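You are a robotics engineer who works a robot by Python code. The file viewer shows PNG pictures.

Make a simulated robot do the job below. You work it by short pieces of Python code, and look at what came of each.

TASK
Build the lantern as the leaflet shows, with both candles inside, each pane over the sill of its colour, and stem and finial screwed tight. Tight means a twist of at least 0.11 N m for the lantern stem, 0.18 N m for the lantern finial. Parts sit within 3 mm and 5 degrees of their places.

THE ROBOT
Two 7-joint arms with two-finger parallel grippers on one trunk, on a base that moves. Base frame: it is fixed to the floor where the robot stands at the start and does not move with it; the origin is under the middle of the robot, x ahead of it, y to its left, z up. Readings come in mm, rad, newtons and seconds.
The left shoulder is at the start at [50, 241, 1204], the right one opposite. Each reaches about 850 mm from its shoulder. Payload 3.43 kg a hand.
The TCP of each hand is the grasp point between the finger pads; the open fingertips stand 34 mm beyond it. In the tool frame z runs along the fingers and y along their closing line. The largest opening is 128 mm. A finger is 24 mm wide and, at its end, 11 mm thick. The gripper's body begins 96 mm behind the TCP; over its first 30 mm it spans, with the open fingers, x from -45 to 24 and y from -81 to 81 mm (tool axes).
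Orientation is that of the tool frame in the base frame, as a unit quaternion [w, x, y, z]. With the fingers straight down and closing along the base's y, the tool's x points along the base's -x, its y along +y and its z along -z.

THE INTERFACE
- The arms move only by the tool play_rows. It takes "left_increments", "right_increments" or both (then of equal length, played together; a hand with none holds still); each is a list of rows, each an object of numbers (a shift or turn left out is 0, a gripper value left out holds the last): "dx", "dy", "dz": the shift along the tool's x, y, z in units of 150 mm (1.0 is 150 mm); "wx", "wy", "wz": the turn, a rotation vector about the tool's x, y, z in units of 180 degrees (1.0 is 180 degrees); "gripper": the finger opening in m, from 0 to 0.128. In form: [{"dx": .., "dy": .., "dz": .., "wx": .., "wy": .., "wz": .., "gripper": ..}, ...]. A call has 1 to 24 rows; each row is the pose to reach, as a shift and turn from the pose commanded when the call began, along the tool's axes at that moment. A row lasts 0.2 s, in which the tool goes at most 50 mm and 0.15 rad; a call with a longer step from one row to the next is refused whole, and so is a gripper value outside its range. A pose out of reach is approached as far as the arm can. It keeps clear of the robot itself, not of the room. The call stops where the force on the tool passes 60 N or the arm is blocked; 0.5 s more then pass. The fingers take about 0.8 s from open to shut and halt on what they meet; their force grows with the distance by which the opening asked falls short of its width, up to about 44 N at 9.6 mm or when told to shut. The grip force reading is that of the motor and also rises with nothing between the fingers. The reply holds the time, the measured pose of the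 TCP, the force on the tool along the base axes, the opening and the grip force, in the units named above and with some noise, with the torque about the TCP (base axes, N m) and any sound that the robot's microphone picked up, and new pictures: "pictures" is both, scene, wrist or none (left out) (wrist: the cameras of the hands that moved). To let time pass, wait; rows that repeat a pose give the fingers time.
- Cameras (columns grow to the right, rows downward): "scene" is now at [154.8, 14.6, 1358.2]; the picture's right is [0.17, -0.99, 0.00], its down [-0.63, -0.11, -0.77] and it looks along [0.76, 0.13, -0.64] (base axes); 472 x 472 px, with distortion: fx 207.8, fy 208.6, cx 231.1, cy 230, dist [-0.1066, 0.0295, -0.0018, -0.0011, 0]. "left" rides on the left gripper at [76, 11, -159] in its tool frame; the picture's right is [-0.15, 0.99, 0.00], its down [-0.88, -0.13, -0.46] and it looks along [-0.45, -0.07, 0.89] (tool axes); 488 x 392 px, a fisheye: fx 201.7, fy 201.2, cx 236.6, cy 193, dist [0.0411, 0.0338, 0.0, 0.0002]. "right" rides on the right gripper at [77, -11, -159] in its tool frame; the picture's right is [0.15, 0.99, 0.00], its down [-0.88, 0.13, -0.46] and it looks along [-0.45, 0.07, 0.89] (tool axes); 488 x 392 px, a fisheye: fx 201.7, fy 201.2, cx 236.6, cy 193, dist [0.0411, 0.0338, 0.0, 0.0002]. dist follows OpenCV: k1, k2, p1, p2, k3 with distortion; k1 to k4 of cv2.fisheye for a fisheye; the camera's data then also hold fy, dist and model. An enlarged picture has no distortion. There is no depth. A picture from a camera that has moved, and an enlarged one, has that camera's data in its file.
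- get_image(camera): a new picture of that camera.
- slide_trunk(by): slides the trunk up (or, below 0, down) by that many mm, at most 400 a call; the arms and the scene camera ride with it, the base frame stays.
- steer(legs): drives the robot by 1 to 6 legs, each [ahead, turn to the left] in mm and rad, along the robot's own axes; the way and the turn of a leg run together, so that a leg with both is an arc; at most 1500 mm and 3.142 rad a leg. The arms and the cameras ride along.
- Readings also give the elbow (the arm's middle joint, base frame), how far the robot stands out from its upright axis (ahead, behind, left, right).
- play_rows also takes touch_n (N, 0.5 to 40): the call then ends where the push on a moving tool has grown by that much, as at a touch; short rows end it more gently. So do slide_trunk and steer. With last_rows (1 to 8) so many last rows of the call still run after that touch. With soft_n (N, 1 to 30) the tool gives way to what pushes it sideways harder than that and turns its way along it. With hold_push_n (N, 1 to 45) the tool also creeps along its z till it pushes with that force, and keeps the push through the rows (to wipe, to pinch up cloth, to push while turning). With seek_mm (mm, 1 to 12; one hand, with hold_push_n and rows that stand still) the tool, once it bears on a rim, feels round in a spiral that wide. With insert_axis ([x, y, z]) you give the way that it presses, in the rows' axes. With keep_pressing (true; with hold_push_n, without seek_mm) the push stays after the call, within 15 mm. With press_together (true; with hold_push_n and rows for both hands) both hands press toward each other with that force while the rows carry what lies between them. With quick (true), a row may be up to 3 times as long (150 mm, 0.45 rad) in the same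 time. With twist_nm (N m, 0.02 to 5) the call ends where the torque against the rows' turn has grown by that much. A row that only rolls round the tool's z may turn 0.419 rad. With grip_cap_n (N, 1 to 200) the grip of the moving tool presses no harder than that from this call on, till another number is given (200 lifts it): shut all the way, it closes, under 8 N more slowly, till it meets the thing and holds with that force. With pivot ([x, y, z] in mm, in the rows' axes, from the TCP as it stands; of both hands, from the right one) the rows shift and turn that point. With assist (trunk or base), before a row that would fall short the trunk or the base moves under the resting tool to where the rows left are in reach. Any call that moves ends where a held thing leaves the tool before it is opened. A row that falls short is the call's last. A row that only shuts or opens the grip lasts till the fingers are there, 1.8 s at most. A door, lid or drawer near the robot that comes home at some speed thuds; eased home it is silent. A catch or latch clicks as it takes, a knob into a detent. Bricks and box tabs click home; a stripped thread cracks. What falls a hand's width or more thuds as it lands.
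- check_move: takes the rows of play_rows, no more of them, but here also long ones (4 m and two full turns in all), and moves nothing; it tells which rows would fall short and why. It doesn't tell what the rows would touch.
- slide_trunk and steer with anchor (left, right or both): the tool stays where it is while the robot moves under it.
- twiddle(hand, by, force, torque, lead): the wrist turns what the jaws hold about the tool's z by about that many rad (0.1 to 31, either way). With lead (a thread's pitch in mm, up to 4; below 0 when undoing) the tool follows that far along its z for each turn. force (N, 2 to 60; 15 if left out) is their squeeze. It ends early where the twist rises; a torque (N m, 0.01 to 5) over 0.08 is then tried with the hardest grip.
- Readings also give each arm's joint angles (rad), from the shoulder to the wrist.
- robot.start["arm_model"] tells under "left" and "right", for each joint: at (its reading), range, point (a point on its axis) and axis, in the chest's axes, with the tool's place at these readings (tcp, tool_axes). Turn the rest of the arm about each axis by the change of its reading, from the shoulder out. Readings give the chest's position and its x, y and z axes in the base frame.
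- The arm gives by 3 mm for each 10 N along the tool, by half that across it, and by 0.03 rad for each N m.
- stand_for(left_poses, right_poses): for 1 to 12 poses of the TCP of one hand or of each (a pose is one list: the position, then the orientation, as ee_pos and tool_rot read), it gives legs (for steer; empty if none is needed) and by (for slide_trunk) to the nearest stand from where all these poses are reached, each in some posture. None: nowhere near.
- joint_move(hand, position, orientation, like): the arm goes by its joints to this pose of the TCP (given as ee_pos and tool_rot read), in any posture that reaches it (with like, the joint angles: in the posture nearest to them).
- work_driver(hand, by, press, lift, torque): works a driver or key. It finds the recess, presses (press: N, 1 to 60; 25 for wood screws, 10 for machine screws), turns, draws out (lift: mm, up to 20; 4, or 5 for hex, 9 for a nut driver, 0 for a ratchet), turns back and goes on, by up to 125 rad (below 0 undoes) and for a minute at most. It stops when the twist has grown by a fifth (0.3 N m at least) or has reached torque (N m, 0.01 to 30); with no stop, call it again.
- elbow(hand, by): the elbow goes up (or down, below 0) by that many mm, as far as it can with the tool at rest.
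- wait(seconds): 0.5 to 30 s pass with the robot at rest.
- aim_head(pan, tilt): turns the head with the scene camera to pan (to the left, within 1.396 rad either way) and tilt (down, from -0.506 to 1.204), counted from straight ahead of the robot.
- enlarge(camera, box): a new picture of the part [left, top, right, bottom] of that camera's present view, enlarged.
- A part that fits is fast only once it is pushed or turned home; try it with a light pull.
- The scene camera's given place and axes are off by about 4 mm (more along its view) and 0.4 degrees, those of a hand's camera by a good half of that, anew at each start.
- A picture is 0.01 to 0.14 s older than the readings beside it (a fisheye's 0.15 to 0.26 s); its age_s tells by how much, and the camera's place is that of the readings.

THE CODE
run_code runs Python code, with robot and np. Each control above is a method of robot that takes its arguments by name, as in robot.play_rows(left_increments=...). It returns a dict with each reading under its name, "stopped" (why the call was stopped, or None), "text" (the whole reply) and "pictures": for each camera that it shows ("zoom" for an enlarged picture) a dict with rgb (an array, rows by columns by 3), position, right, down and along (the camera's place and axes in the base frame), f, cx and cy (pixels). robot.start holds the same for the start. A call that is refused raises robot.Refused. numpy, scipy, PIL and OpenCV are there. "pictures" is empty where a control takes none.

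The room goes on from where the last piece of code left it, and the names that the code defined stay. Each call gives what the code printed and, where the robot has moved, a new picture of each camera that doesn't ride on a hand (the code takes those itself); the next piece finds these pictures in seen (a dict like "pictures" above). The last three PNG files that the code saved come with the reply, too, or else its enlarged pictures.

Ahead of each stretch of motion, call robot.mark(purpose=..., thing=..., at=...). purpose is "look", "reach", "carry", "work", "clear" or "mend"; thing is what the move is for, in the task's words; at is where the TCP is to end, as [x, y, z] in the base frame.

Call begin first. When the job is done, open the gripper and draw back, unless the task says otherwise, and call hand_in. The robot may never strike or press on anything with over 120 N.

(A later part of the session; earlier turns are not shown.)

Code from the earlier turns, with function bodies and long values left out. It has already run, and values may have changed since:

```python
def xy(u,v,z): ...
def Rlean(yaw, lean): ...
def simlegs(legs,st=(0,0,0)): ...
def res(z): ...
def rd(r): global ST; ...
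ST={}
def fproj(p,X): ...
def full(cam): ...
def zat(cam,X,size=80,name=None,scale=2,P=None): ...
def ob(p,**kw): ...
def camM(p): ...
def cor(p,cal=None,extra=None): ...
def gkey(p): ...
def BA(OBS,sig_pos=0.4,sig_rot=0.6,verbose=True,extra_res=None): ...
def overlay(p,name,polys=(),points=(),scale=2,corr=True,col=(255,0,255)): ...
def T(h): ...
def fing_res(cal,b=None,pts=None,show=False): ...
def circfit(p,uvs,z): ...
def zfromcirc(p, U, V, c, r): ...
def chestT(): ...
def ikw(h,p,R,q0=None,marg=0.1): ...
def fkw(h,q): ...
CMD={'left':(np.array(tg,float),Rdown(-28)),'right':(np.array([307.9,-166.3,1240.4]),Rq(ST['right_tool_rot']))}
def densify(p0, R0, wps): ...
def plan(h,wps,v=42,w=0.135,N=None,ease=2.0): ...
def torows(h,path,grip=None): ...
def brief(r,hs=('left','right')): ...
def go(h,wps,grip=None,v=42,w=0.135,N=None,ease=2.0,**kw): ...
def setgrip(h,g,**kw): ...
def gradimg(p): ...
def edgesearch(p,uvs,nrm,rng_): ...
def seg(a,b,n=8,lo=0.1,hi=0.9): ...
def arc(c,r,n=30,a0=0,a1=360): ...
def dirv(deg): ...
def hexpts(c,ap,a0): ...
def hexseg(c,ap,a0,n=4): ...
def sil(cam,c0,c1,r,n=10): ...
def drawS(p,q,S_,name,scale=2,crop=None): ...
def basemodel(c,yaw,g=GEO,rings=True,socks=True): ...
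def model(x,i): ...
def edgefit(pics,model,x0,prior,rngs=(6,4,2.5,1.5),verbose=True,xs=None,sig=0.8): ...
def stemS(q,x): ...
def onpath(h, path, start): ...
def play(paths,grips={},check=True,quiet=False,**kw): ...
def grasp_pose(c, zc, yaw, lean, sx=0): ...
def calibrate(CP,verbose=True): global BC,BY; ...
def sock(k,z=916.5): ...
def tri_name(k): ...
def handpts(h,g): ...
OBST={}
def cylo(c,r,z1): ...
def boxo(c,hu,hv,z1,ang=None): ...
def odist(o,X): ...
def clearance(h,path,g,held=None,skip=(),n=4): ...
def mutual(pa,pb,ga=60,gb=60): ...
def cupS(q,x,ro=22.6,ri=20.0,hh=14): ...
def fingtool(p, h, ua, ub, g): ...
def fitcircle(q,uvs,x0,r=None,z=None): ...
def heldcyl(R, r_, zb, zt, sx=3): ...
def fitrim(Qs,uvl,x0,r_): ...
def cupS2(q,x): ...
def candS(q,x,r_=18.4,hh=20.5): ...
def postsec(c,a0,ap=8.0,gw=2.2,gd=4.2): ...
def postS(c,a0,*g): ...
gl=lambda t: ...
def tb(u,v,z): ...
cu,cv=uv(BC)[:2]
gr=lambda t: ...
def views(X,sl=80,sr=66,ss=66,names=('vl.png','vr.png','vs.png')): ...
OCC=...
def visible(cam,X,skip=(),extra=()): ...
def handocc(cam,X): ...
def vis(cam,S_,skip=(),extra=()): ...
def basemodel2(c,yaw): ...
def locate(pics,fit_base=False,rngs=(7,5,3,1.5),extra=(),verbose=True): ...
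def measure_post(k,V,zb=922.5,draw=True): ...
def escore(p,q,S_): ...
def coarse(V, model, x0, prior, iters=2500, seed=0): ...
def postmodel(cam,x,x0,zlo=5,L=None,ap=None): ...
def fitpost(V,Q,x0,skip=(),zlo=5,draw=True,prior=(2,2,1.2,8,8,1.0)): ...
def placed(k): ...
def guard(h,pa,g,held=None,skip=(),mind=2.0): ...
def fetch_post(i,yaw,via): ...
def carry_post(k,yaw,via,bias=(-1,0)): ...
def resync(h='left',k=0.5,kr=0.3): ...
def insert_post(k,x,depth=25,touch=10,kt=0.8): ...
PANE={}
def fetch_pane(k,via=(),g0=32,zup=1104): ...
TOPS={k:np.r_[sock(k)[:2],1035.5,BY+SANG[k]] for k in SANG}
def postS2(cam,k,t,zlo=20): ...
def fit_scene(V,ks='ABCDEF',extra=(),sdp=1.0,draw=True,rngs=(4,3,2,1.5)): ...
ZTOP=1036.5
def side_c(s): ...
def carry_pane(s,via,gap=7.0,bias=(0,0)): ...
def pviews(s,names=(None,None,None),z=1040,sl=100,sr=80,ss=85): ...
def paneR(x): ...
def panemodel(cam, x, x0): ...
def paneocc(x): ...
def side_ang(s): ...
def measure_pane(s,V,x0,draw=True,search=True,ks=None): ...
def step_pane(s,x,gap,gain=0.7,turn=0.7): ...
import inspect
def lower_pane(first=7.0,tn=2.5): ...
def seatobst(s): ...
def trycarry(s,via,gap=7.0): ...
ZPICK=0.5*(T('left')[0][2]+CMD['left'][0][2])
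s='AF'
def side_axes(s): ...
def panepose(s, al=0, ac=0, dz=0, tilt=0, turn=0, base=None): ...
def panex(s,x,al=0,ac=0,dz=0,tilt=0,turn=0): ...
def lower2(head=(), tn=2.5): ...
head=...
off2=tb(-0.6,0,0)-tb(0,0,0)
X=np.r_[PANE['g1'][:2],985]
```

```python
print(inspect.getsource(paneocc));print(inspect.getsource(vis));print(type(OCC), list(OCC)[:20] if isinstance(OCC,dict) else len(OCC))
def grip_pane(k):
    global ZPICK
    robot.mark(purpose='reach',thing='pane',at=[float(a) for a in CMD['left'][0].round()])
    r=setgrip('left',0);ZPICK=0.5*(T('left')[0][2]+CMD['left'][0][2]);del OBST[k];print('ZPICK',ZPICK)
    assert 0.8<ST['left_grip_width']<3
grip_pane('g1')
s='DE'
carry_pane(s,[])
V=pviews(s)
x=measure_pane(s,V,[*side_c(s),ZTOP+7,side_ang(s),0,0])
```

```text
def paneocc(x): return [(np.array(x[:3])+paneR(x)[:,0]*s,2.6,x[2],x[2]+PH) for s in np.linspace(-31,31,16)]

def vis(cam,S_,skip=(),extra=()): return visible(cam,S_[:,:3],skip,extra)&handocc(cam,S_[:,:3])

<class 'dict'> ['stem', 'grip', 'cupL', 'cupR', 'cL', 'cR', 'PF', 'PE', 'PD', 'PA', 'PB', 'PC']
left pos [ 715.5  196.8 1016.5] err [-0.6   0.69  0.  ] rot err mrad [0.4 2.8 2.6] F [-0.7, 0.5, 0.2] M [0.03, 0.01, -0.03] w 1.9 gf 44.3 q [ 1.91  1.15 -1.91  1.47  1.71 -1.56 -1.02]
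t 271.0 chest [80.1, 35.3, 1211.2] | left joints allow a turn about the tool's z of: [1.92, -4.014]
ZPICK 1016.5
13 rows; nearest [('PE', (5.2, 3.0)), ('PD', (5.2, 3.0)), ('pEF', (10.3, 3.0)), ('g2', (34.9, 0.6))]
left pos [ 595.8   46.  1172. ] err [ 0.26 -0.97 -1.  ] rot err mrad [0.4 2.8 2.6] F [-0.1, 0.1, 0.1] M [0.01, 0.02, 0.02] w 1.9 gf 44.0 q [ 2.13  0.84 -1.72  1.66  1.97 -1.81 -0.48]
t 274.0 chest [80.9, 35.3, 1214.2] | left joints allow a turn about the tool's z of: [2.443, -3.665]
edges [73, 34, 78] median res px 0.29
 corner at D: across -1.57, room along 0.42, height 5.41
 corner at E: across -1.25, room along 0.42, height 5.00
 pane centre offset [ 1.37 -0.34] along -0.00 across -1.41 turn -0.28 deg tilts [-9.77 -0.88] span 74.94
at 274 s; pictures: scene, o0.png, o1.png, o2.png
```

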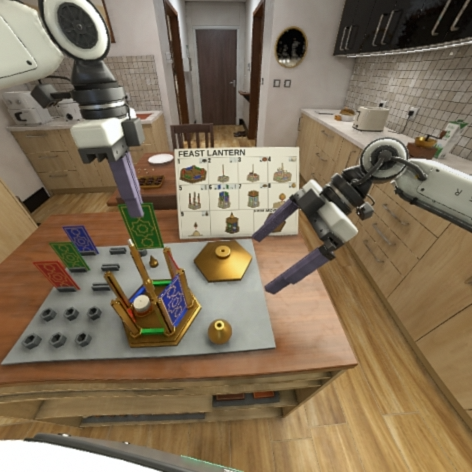

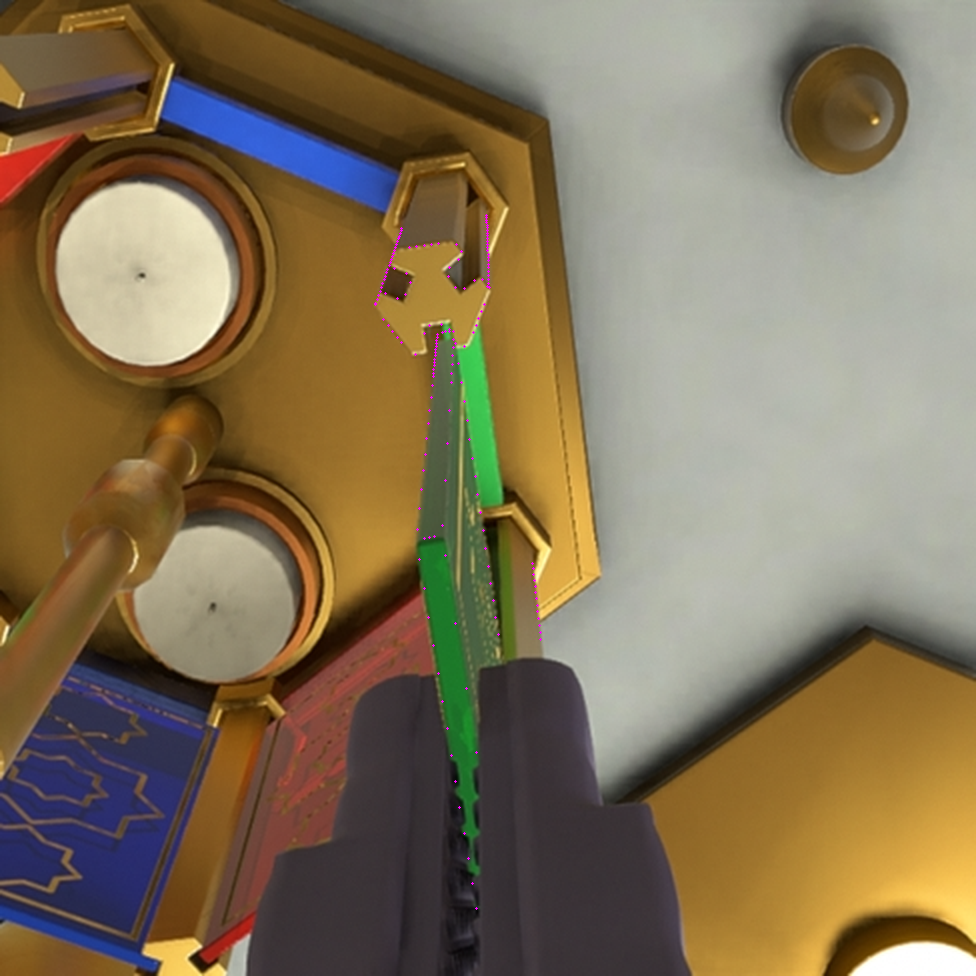

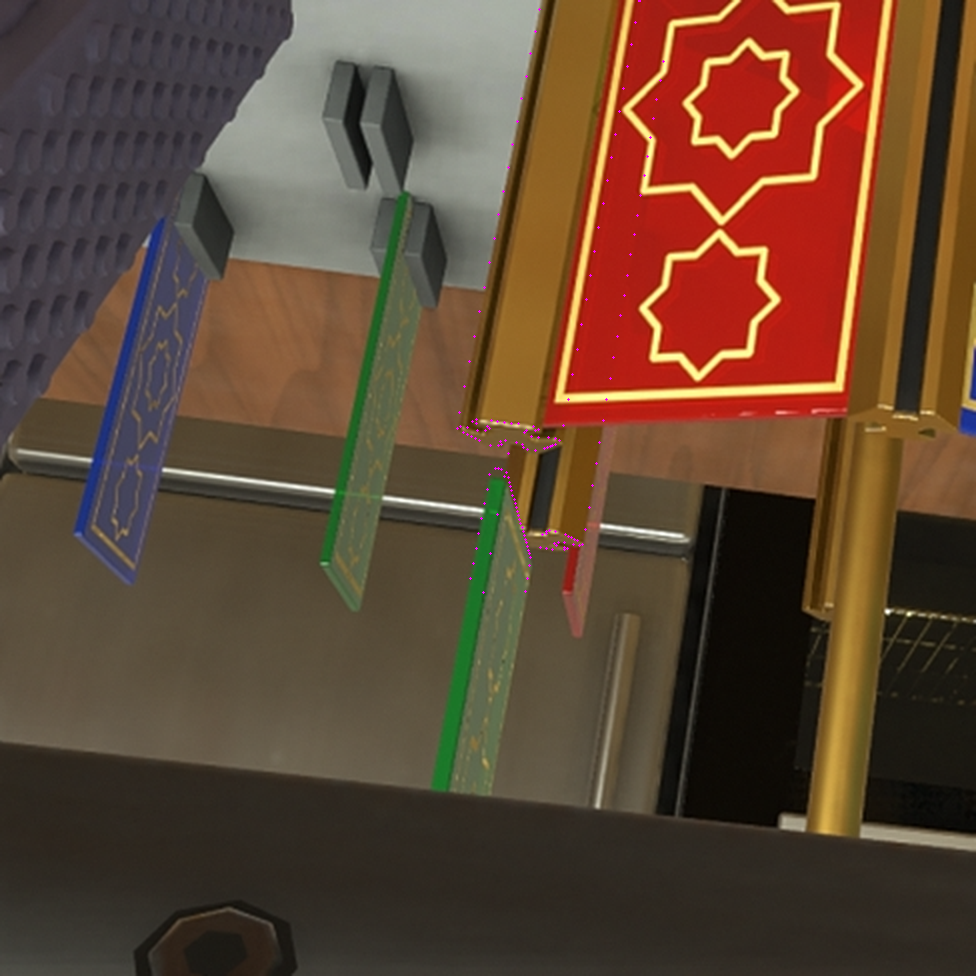

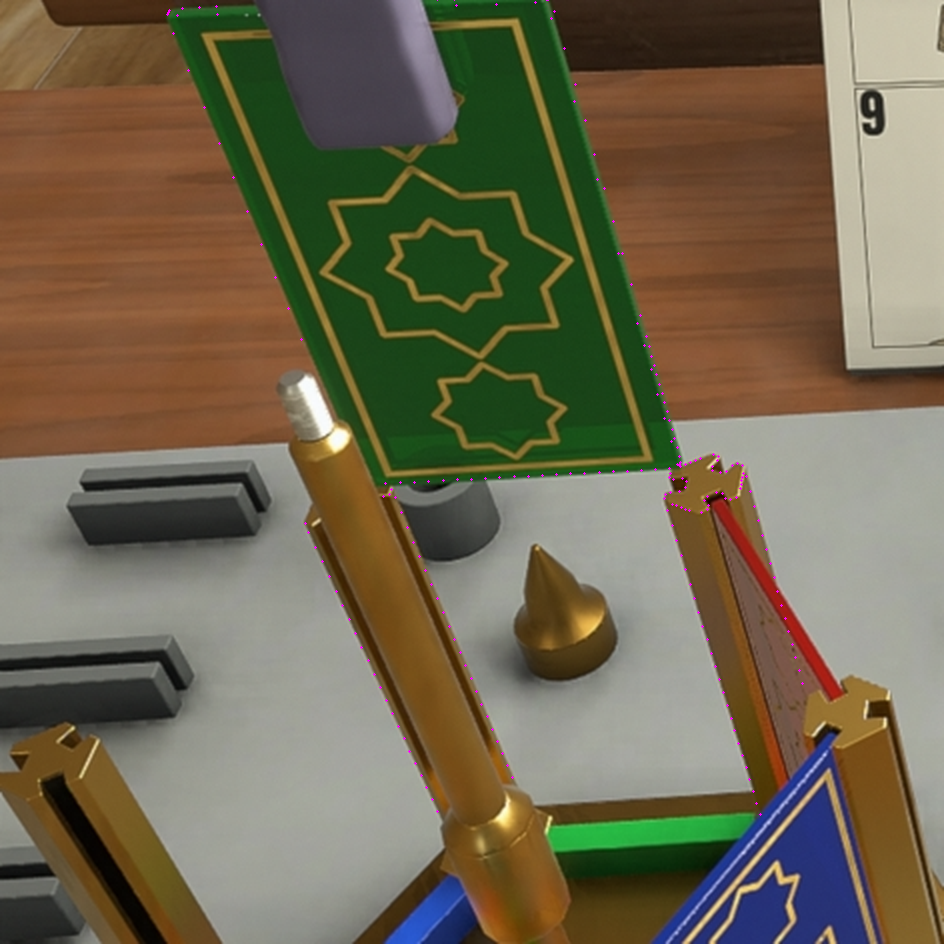

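```python
print(OCC['PF'])
def seatocc(s):
    es,en=side_axes(s)
    for j,t in enumerate(np.linspace(-28,28,13)): OCC[f'p{s}{j}']=(side_c(s)+es[:2]*t,2.8,905,1034.0)
seatocc('EF');seatocc('AF')
V=pviews(s)
x0=x.copy();x0[2]=ZTOP+6.8;x0[4]=0
x=measure_pane(s,V,x0,search=False)
```

```text
(array([513.84,  -9.45, 916.5 ]), 9.3, 904, 1036.0)
edges [75, 41, 69] median res px 0.32
 corner at D: across -1.55, room along 0.56, height 7.27
 corner at E: across -1.24, room along 0.32, height 7.01
 pane centre offset [ 1.33 -0.46] along -0.12 across -1.40 turn -0.27 deg tilts [-4.15 -0.07] span 74.98
at 274 s; pictures: o0.png, o1.png, o2.png
```

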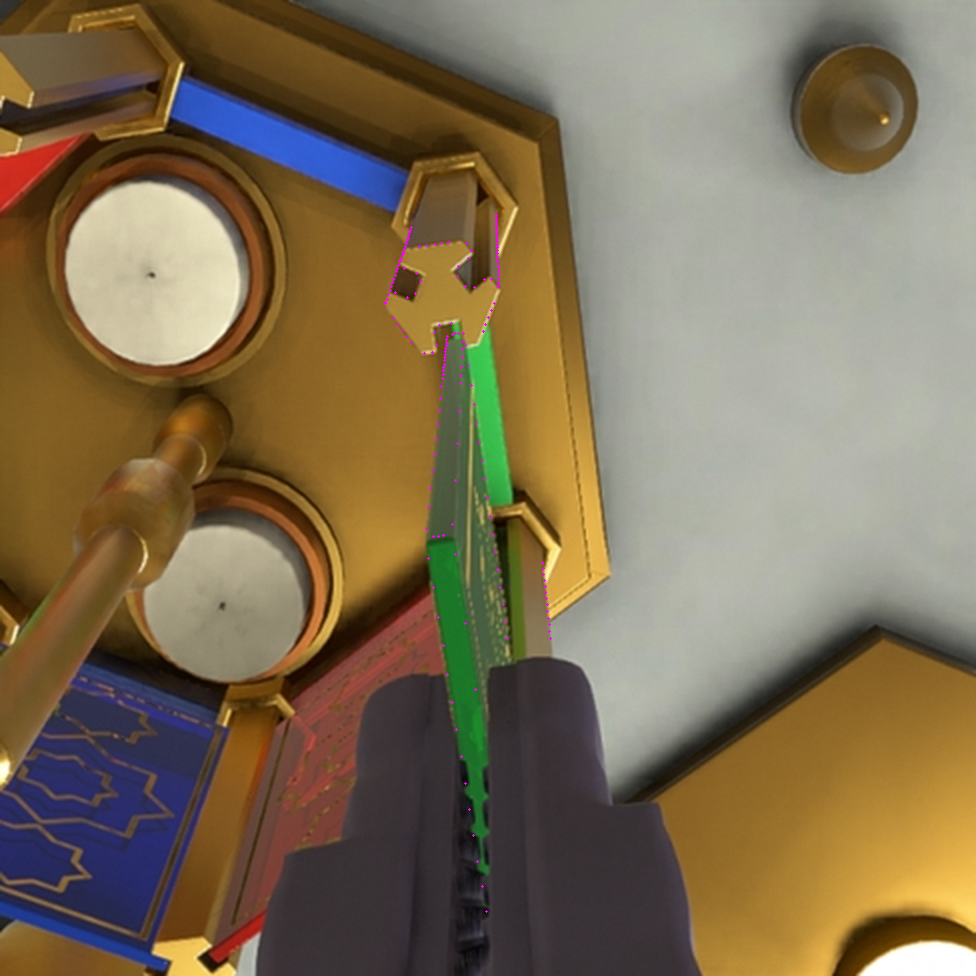

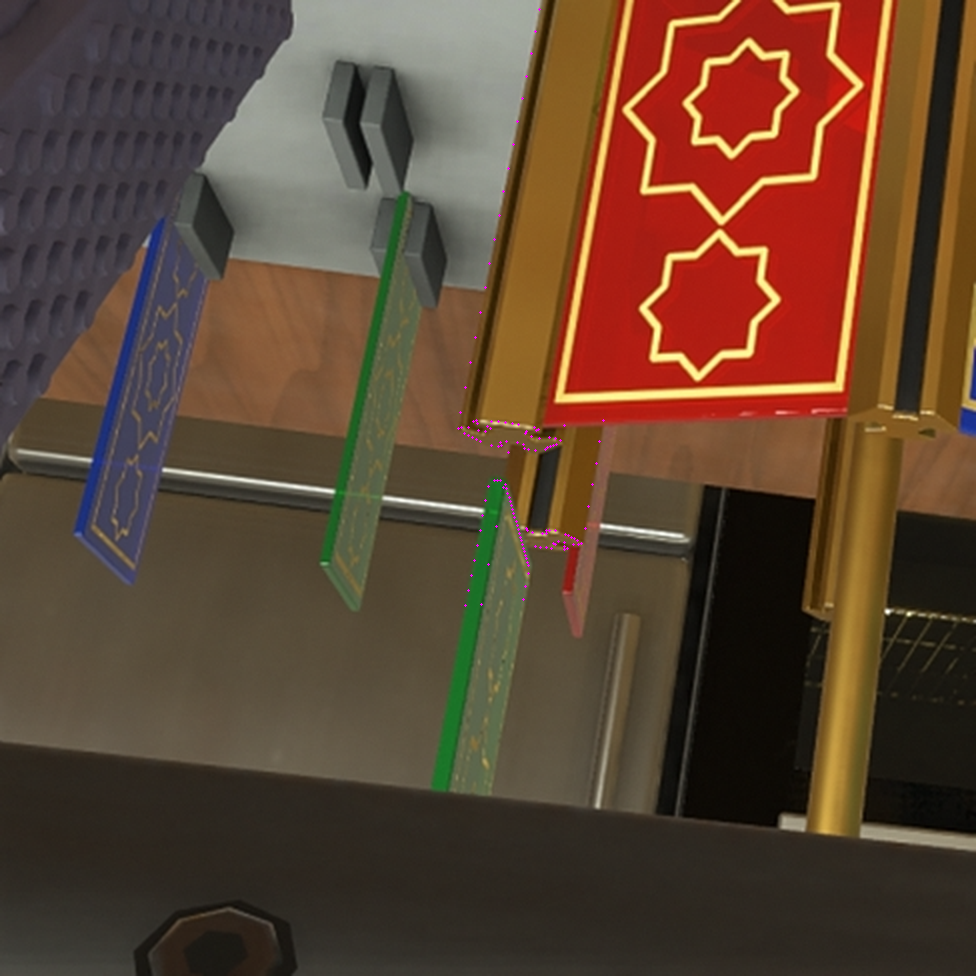

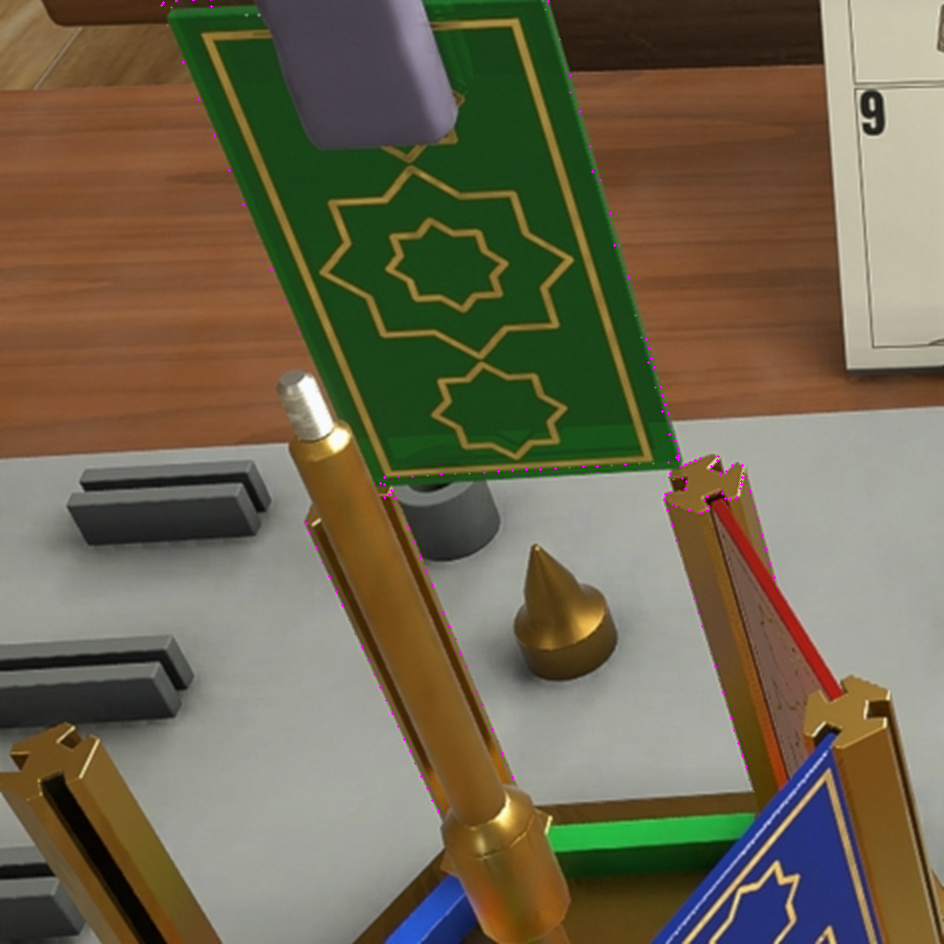

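```python
V2=[zat('left',np.r_[TOPS['D'][:2],1037],70),zat('right',np.r_[TOPS['E'][:2],1040],60),zat('scene',np.r_[side_c(s),1040],48)]
x3=measure_pane(s,V2,x,search=False,ks='CDEF')
print({k:TOPS[k] for k in 'DE'})
```

```text
edges [56, 39, 55] median res px 0.25
 corner at D: across -1.58, room along 0.68, height 7.43
 corner at E: across -1.37, room along 0.23, height 7.04
 pane centre offset [ 1.37 -0.58] along -0.23 across -1.47 turn -0.18 deg tilts [-3.9   0.09] span 75.01
{'D': array([ 604.53,   83.46, 1036.56,   15.06]), 'E': array([ 586.2 ,   10.73, 1036.7 ,  316.46])}
at 274 s; pictures: o0.png, o1.png, o2.png
```

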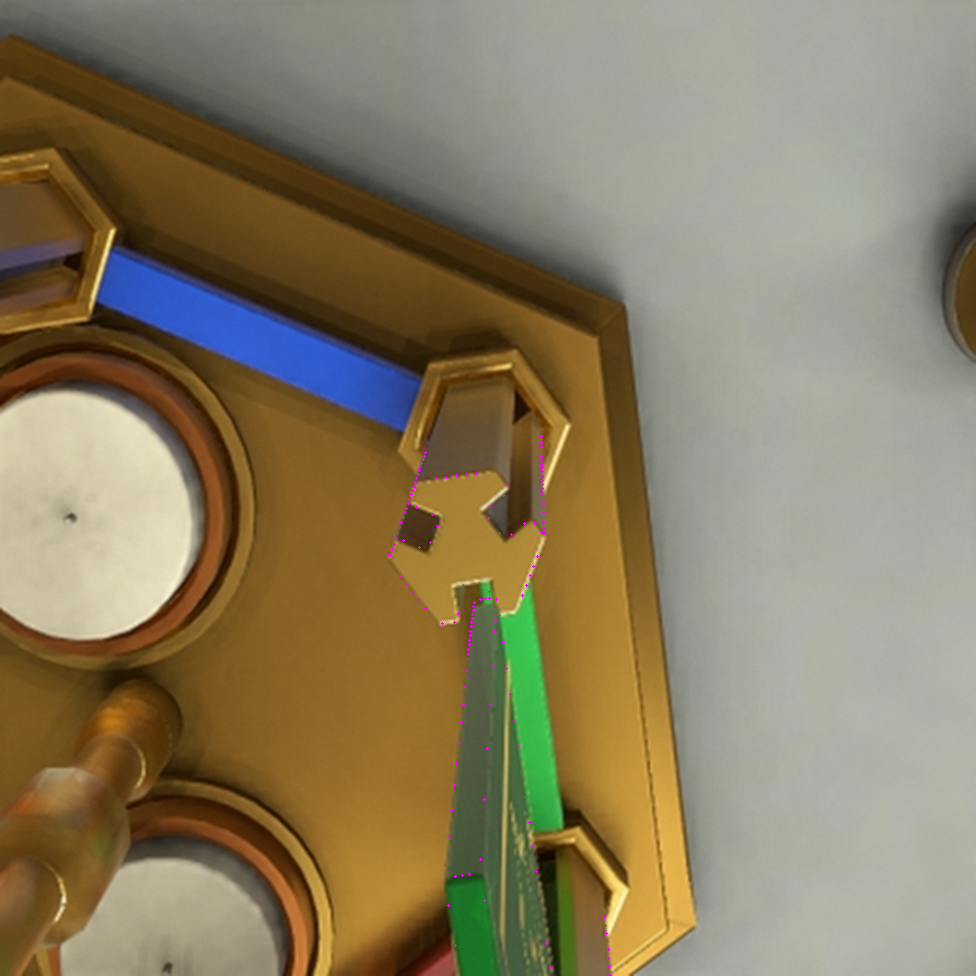

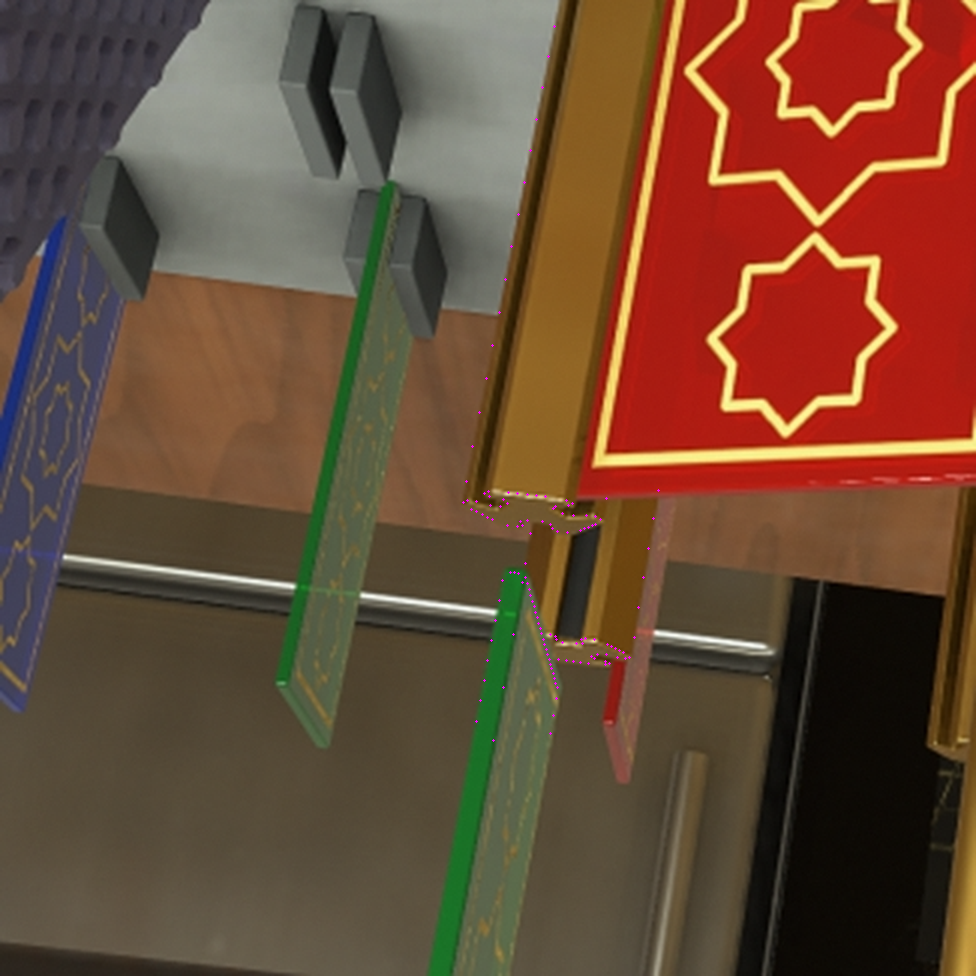

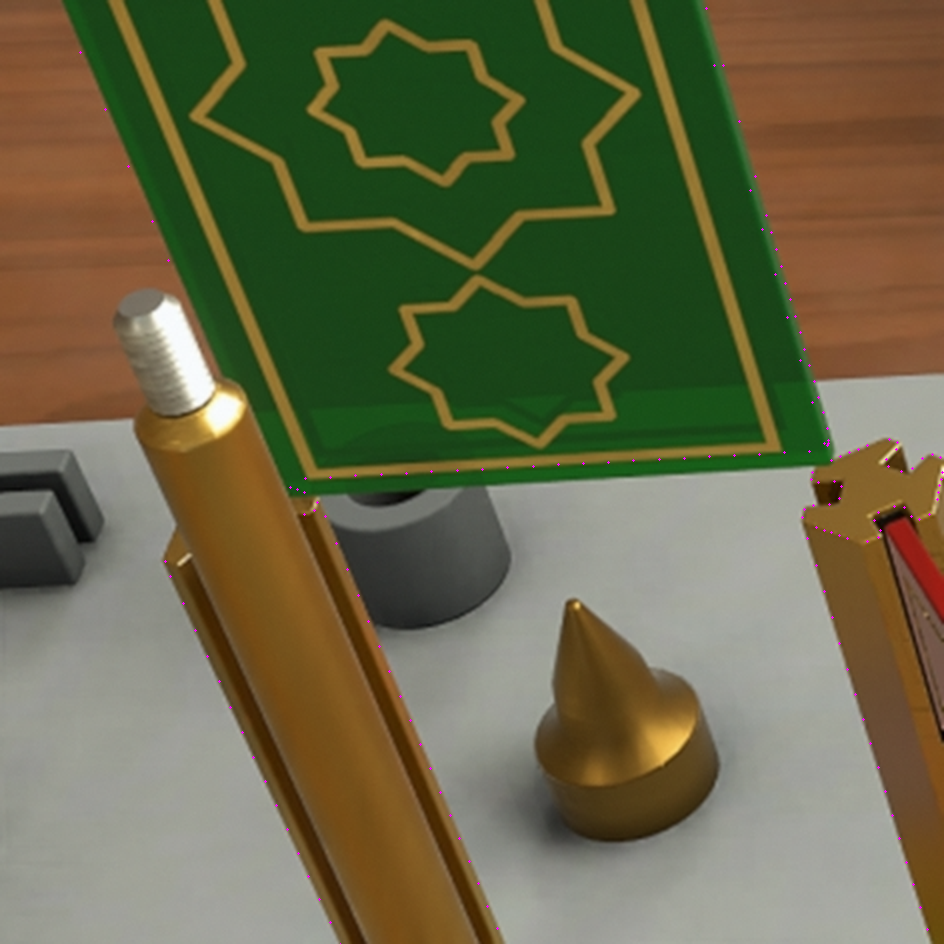

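```python
r=rd(robot.wait(seconds=0.5));print(T('left')[0])
V=pviews(s);print([p.get('age_s') for p in V])
x0=x.copy();x0[2]=ZTOP+5.5
x=measure_pane(s,V,x0,search=True)
```

```text
[ 596.    46.2 1172.3]
[0.161, 0.192, 0.02]
edges [71, 40, 78] median res px 0.30
 corner at D: across -1.27, room along 0.36, height 5.67
 corner at E: across -1.07, room along 0.55, height 5.26
 pane centre offset [ 1.16 -0.2 ] along 0.09 across -1.17 turn -0.17 deg tilts [-4.15  1.54] span 75.02
at 274 s; pictures: scene, o0.png, o1.png, o2.png
```

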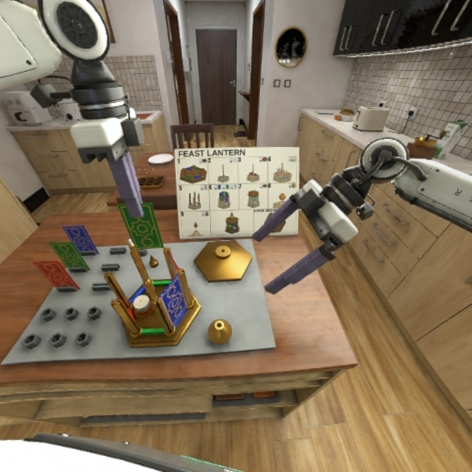

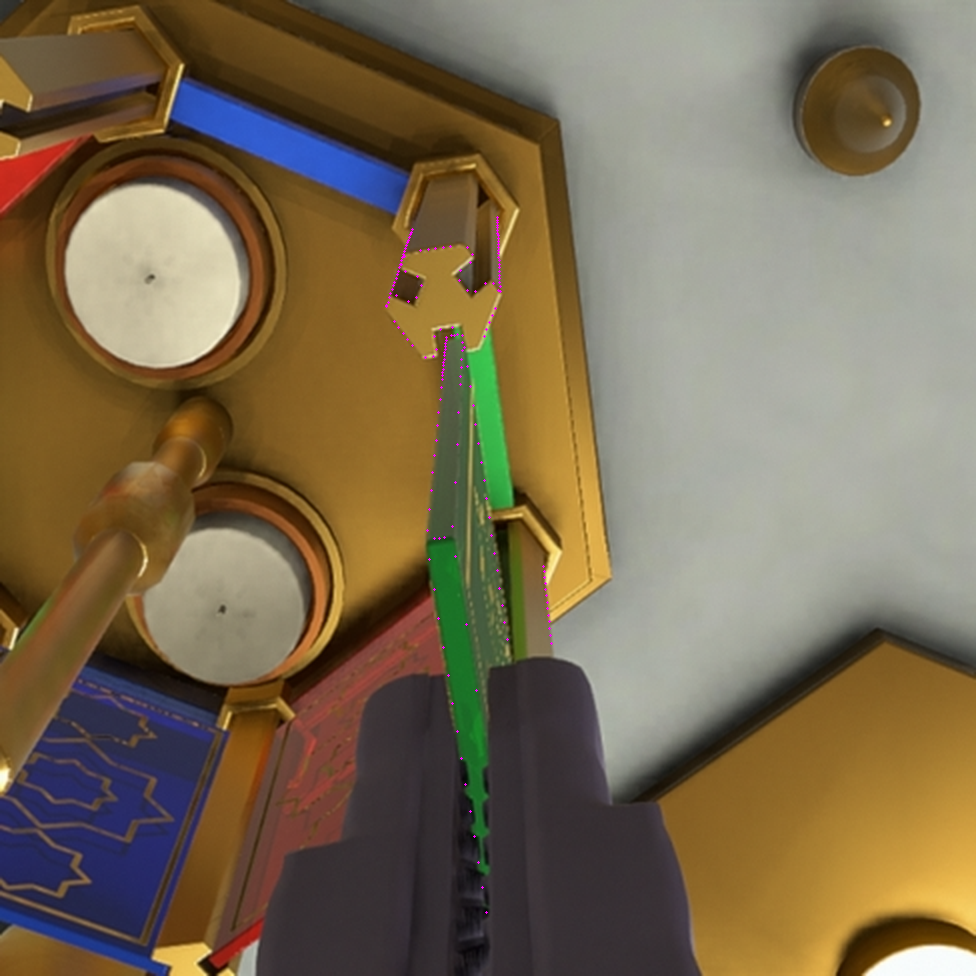

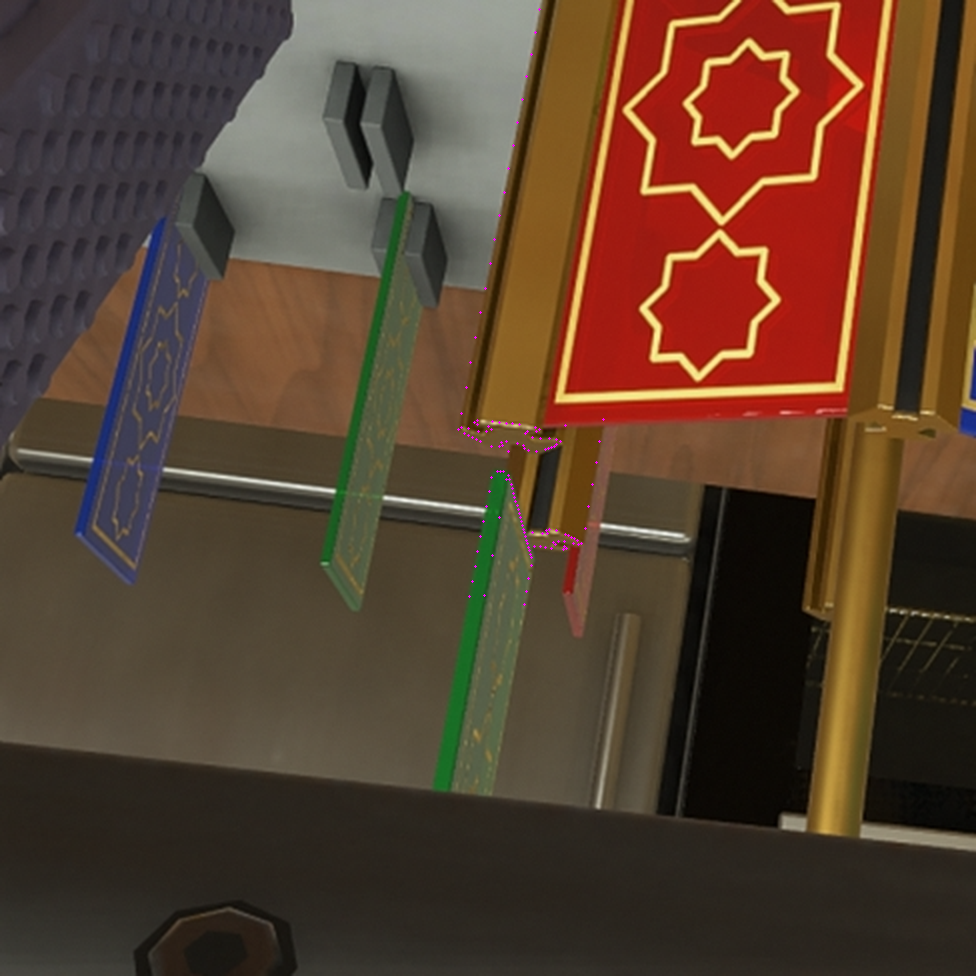

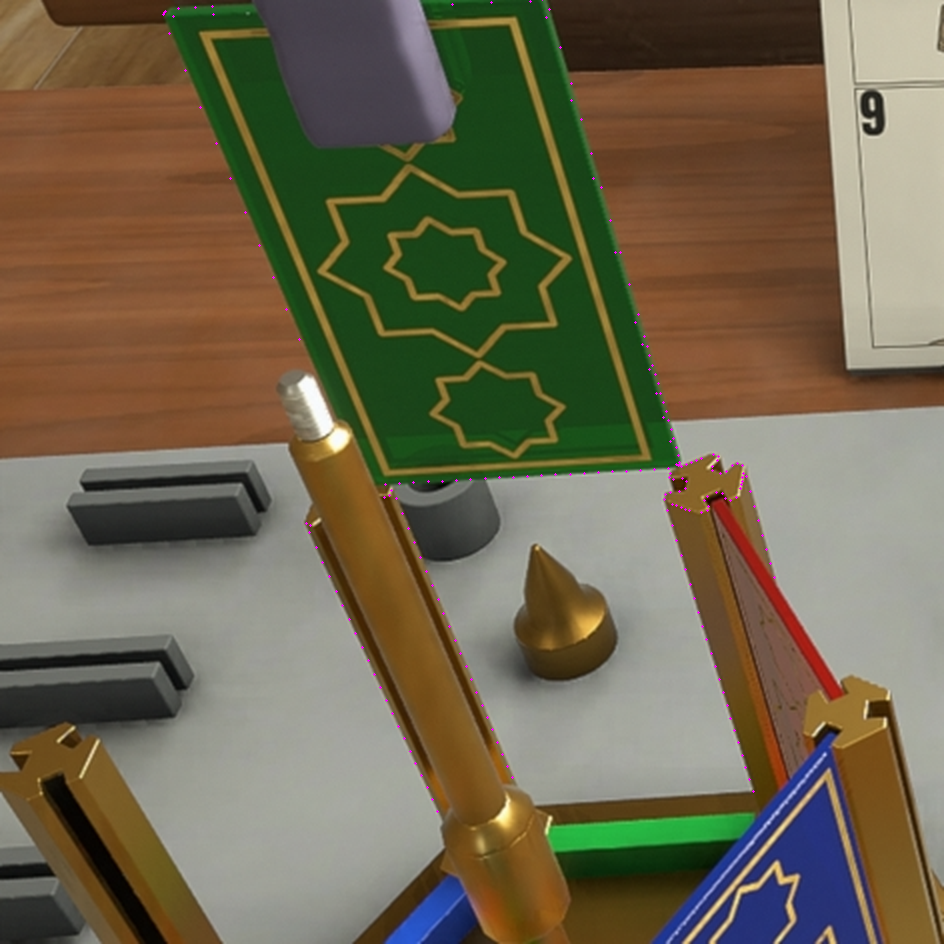

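```python
def settle(): rd(robot.wait(seconds=0.5))
x2=step_pane(s,x,gap=1.6,gain=0.85);settle()
V=pviews(s)
x=measure_pane(s,V,x2)
```

```text
left pos [ 592.4   46.4 1168.3] err [-2.16 -0.74 -0.69] rot err mrad [0.4 2.8 0.5] F [0.6, 0.7, -0.6] M [0.0, -0.02, 0.02] w 1.9 gf 44.2 q [ 2.13  0.85 -1.72  1.67  1.97 -1.81 -0.48]
t 275.4 chest [80.9, 35.3, 1214.2] | left joints allow a turn about the tool's z of: [2.443, -3.665]
edges [67, 44, 87] median res px 0.27
 corner at D: across 0.25, room along 0.83, height 2.70
 corner at E: across 0.32, room along 0.10, height 2.34
 pane centre offset [-0.36 -0.28] along -0.36 across 0.28 turn -0.06 deg tilts [-3.3   3.37] span 75.03
at 276 s; pictures: scene, o0.png, o1.png, o2.png
```

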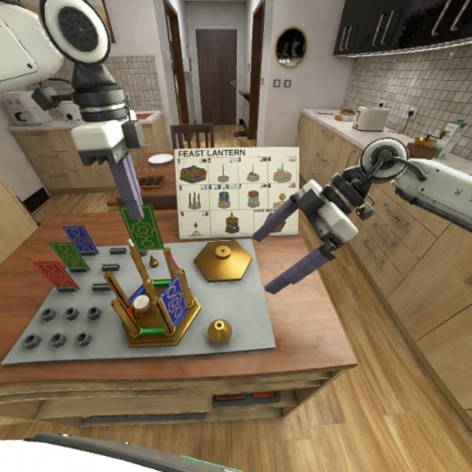

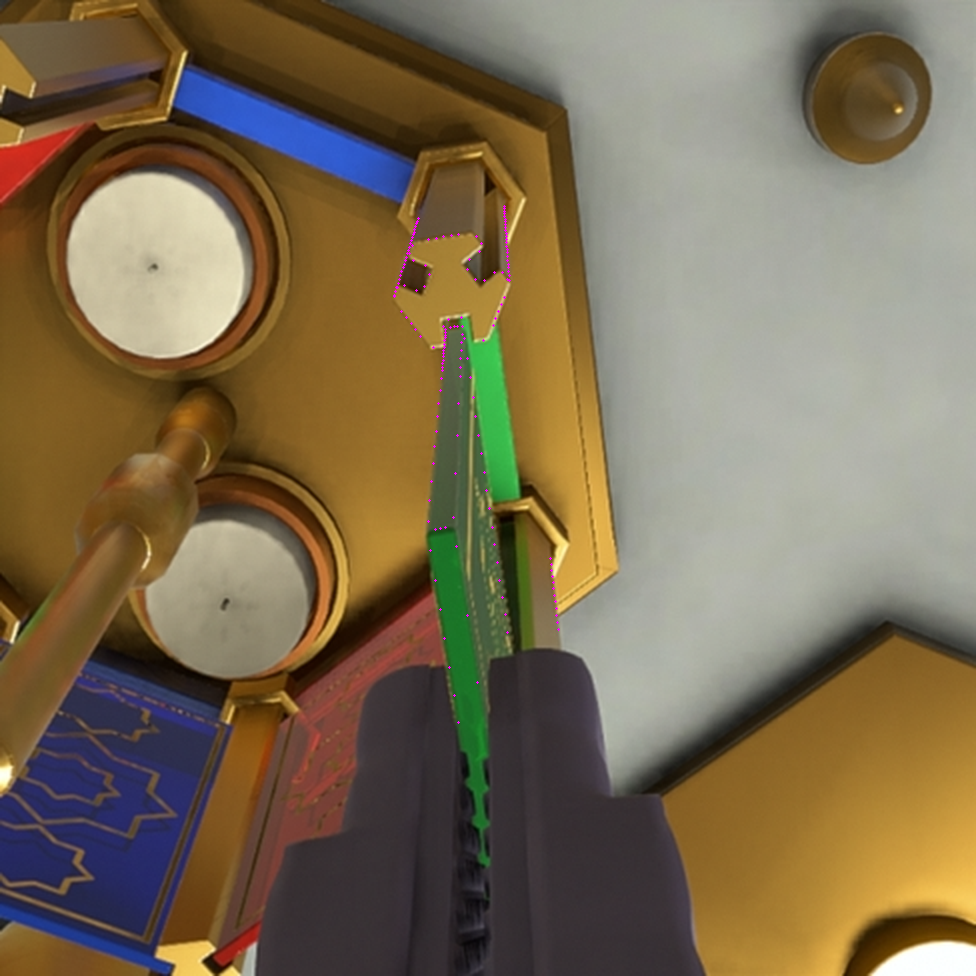

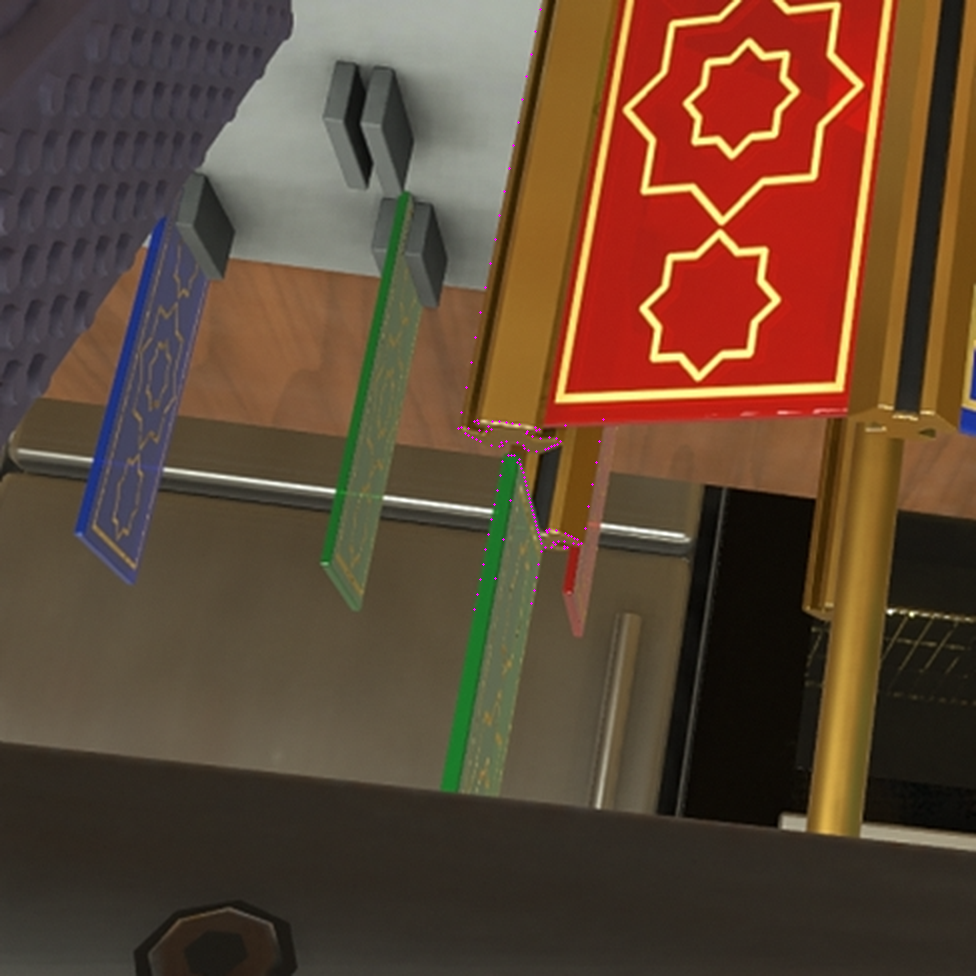

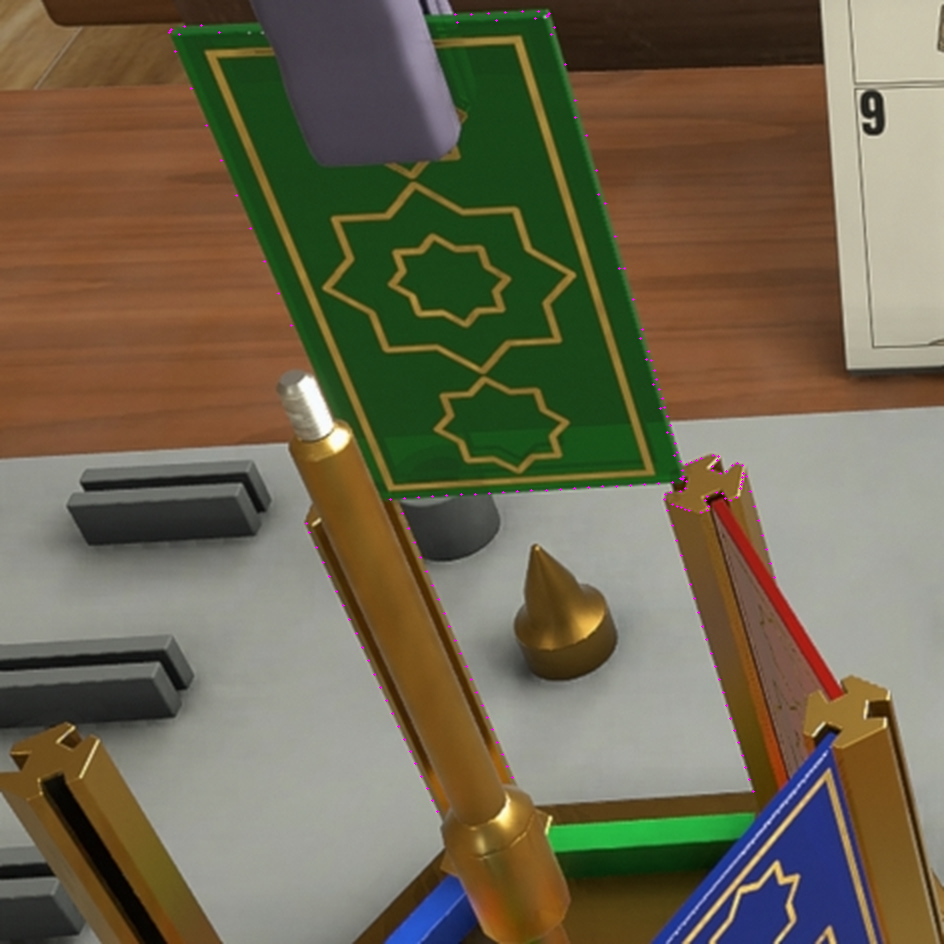

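```python
def final_head(s,x,gain=0.75):
    es,en=side_axes(s);d=np.r_[side_c(s)-x[:2],0]*gain;al=d@es;ac=d@en
    return [panepose(s,al=al*f,ac=ac*f,dz=z_) for f,z_ in[(0.7,-0.7),(1,-1.5),(1,-2.6),(1,-4),(1,-6)]]
r=lower2(final_head(s,x))
X=np.r_[side_c(s),980]
b=zat('scene',X,120,'b.png');c=zat('left',X,170,'c.png')
```

```text
19 rows
left pos [ 595.8   46.6 1166.5] err [ 0.97 -0.75  0.  ] rot err mrad [0.4 2.8 0.5] F [-1.1, 0.4, 0.8] M [-0.01, 0.01, 0.03] w 1.9 gf 43.7 q [ 2.12  0.85 -1.72  1.66  1.96 -1.8  -0.48]
t 277.5 chest [80.8, 35.3, 1214.2] | left joints allow a turn about the tool's z of: [2.443, -3.665] ; stopped in row 5 (left hand): the force on the tool changed by as much as was asked; the commanded pose now lies on the row's line, as far along as the tool got
TCP [ 595.8   46.6 1166.5] expected 1046.0
at 277 s; pictures: scene, b.png, c.png
```

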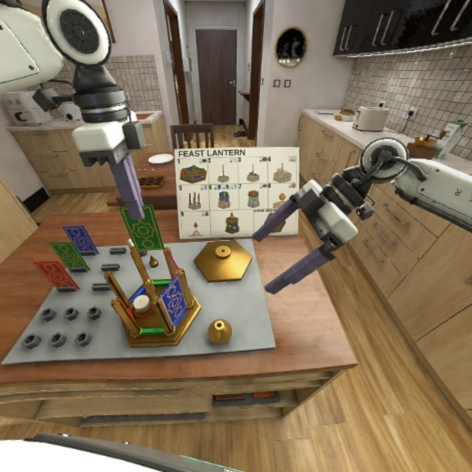

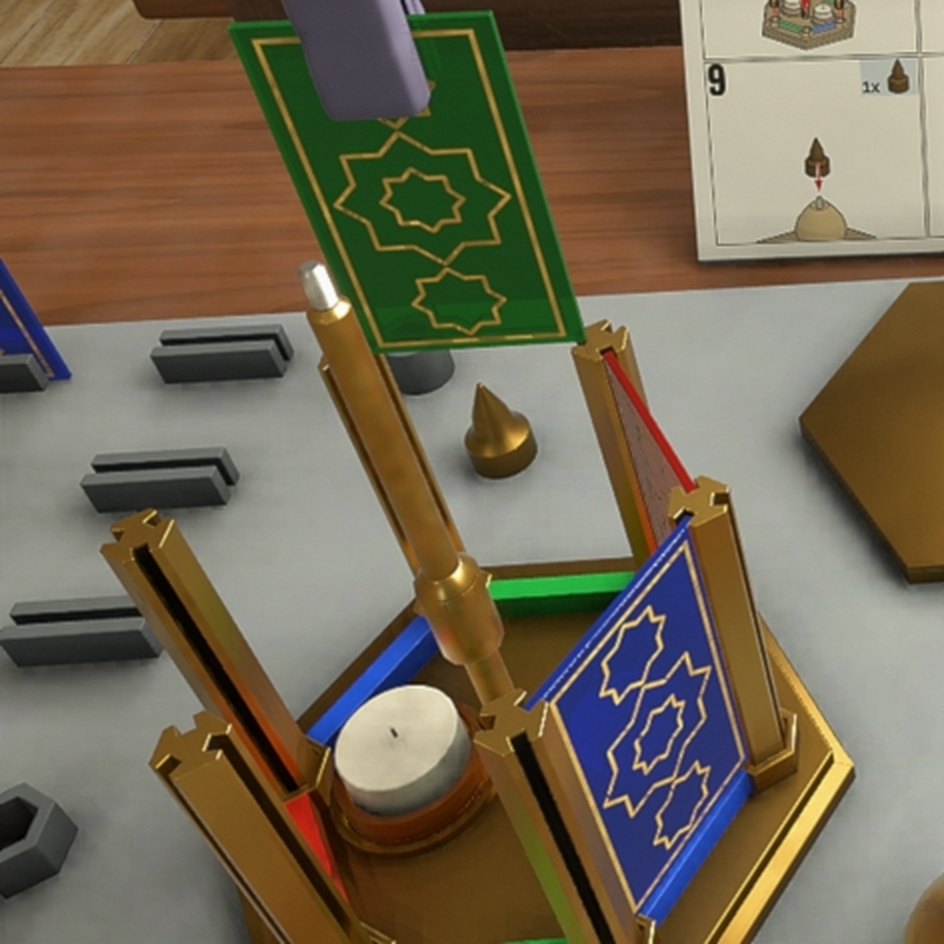

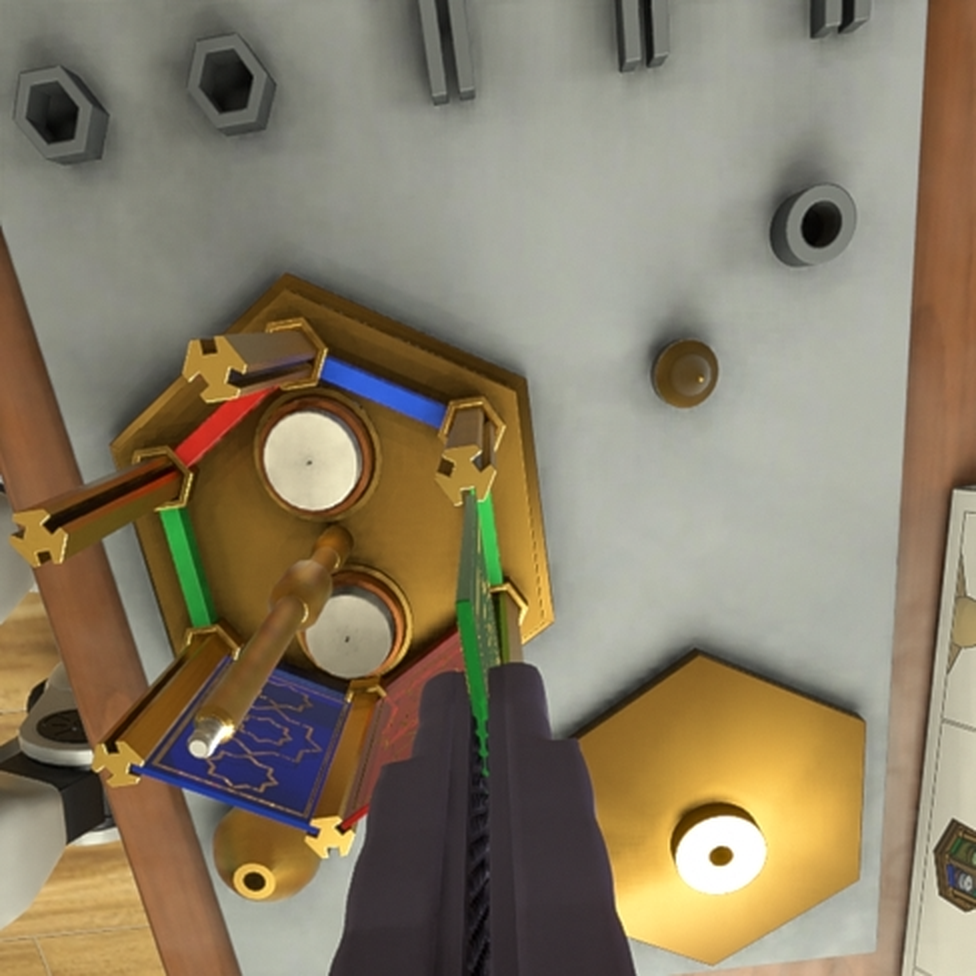

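```python
settle();print(ST['left_wrist_force'],ST['left_ft_torque'])
V=pviews(s);x0=x.copy();x0[2]=ZTOP+0.3
x=measure_pane(s,V,x0)
print(CMD['left'][0])
```

```text
[0.8, 0.0, -0.3] [-0.01, 0.0, 0.04]
edges [73, 44, 89] median res px 0.23
 corner at D: across -0.58, room along 1.17, height 1.22
 corner at E: across -0.36, room along 0.05, height 0.77
 pane centre offset [ 0.32 -0.66] along -0.56 across -0.47 turn -0.19 deg tilts [-3.87  2.26] span 75.32
[ 594.83   47.35 1166.5 ]
at 278 s; pictures: scene, o0.png, o1.png, o2.png
```

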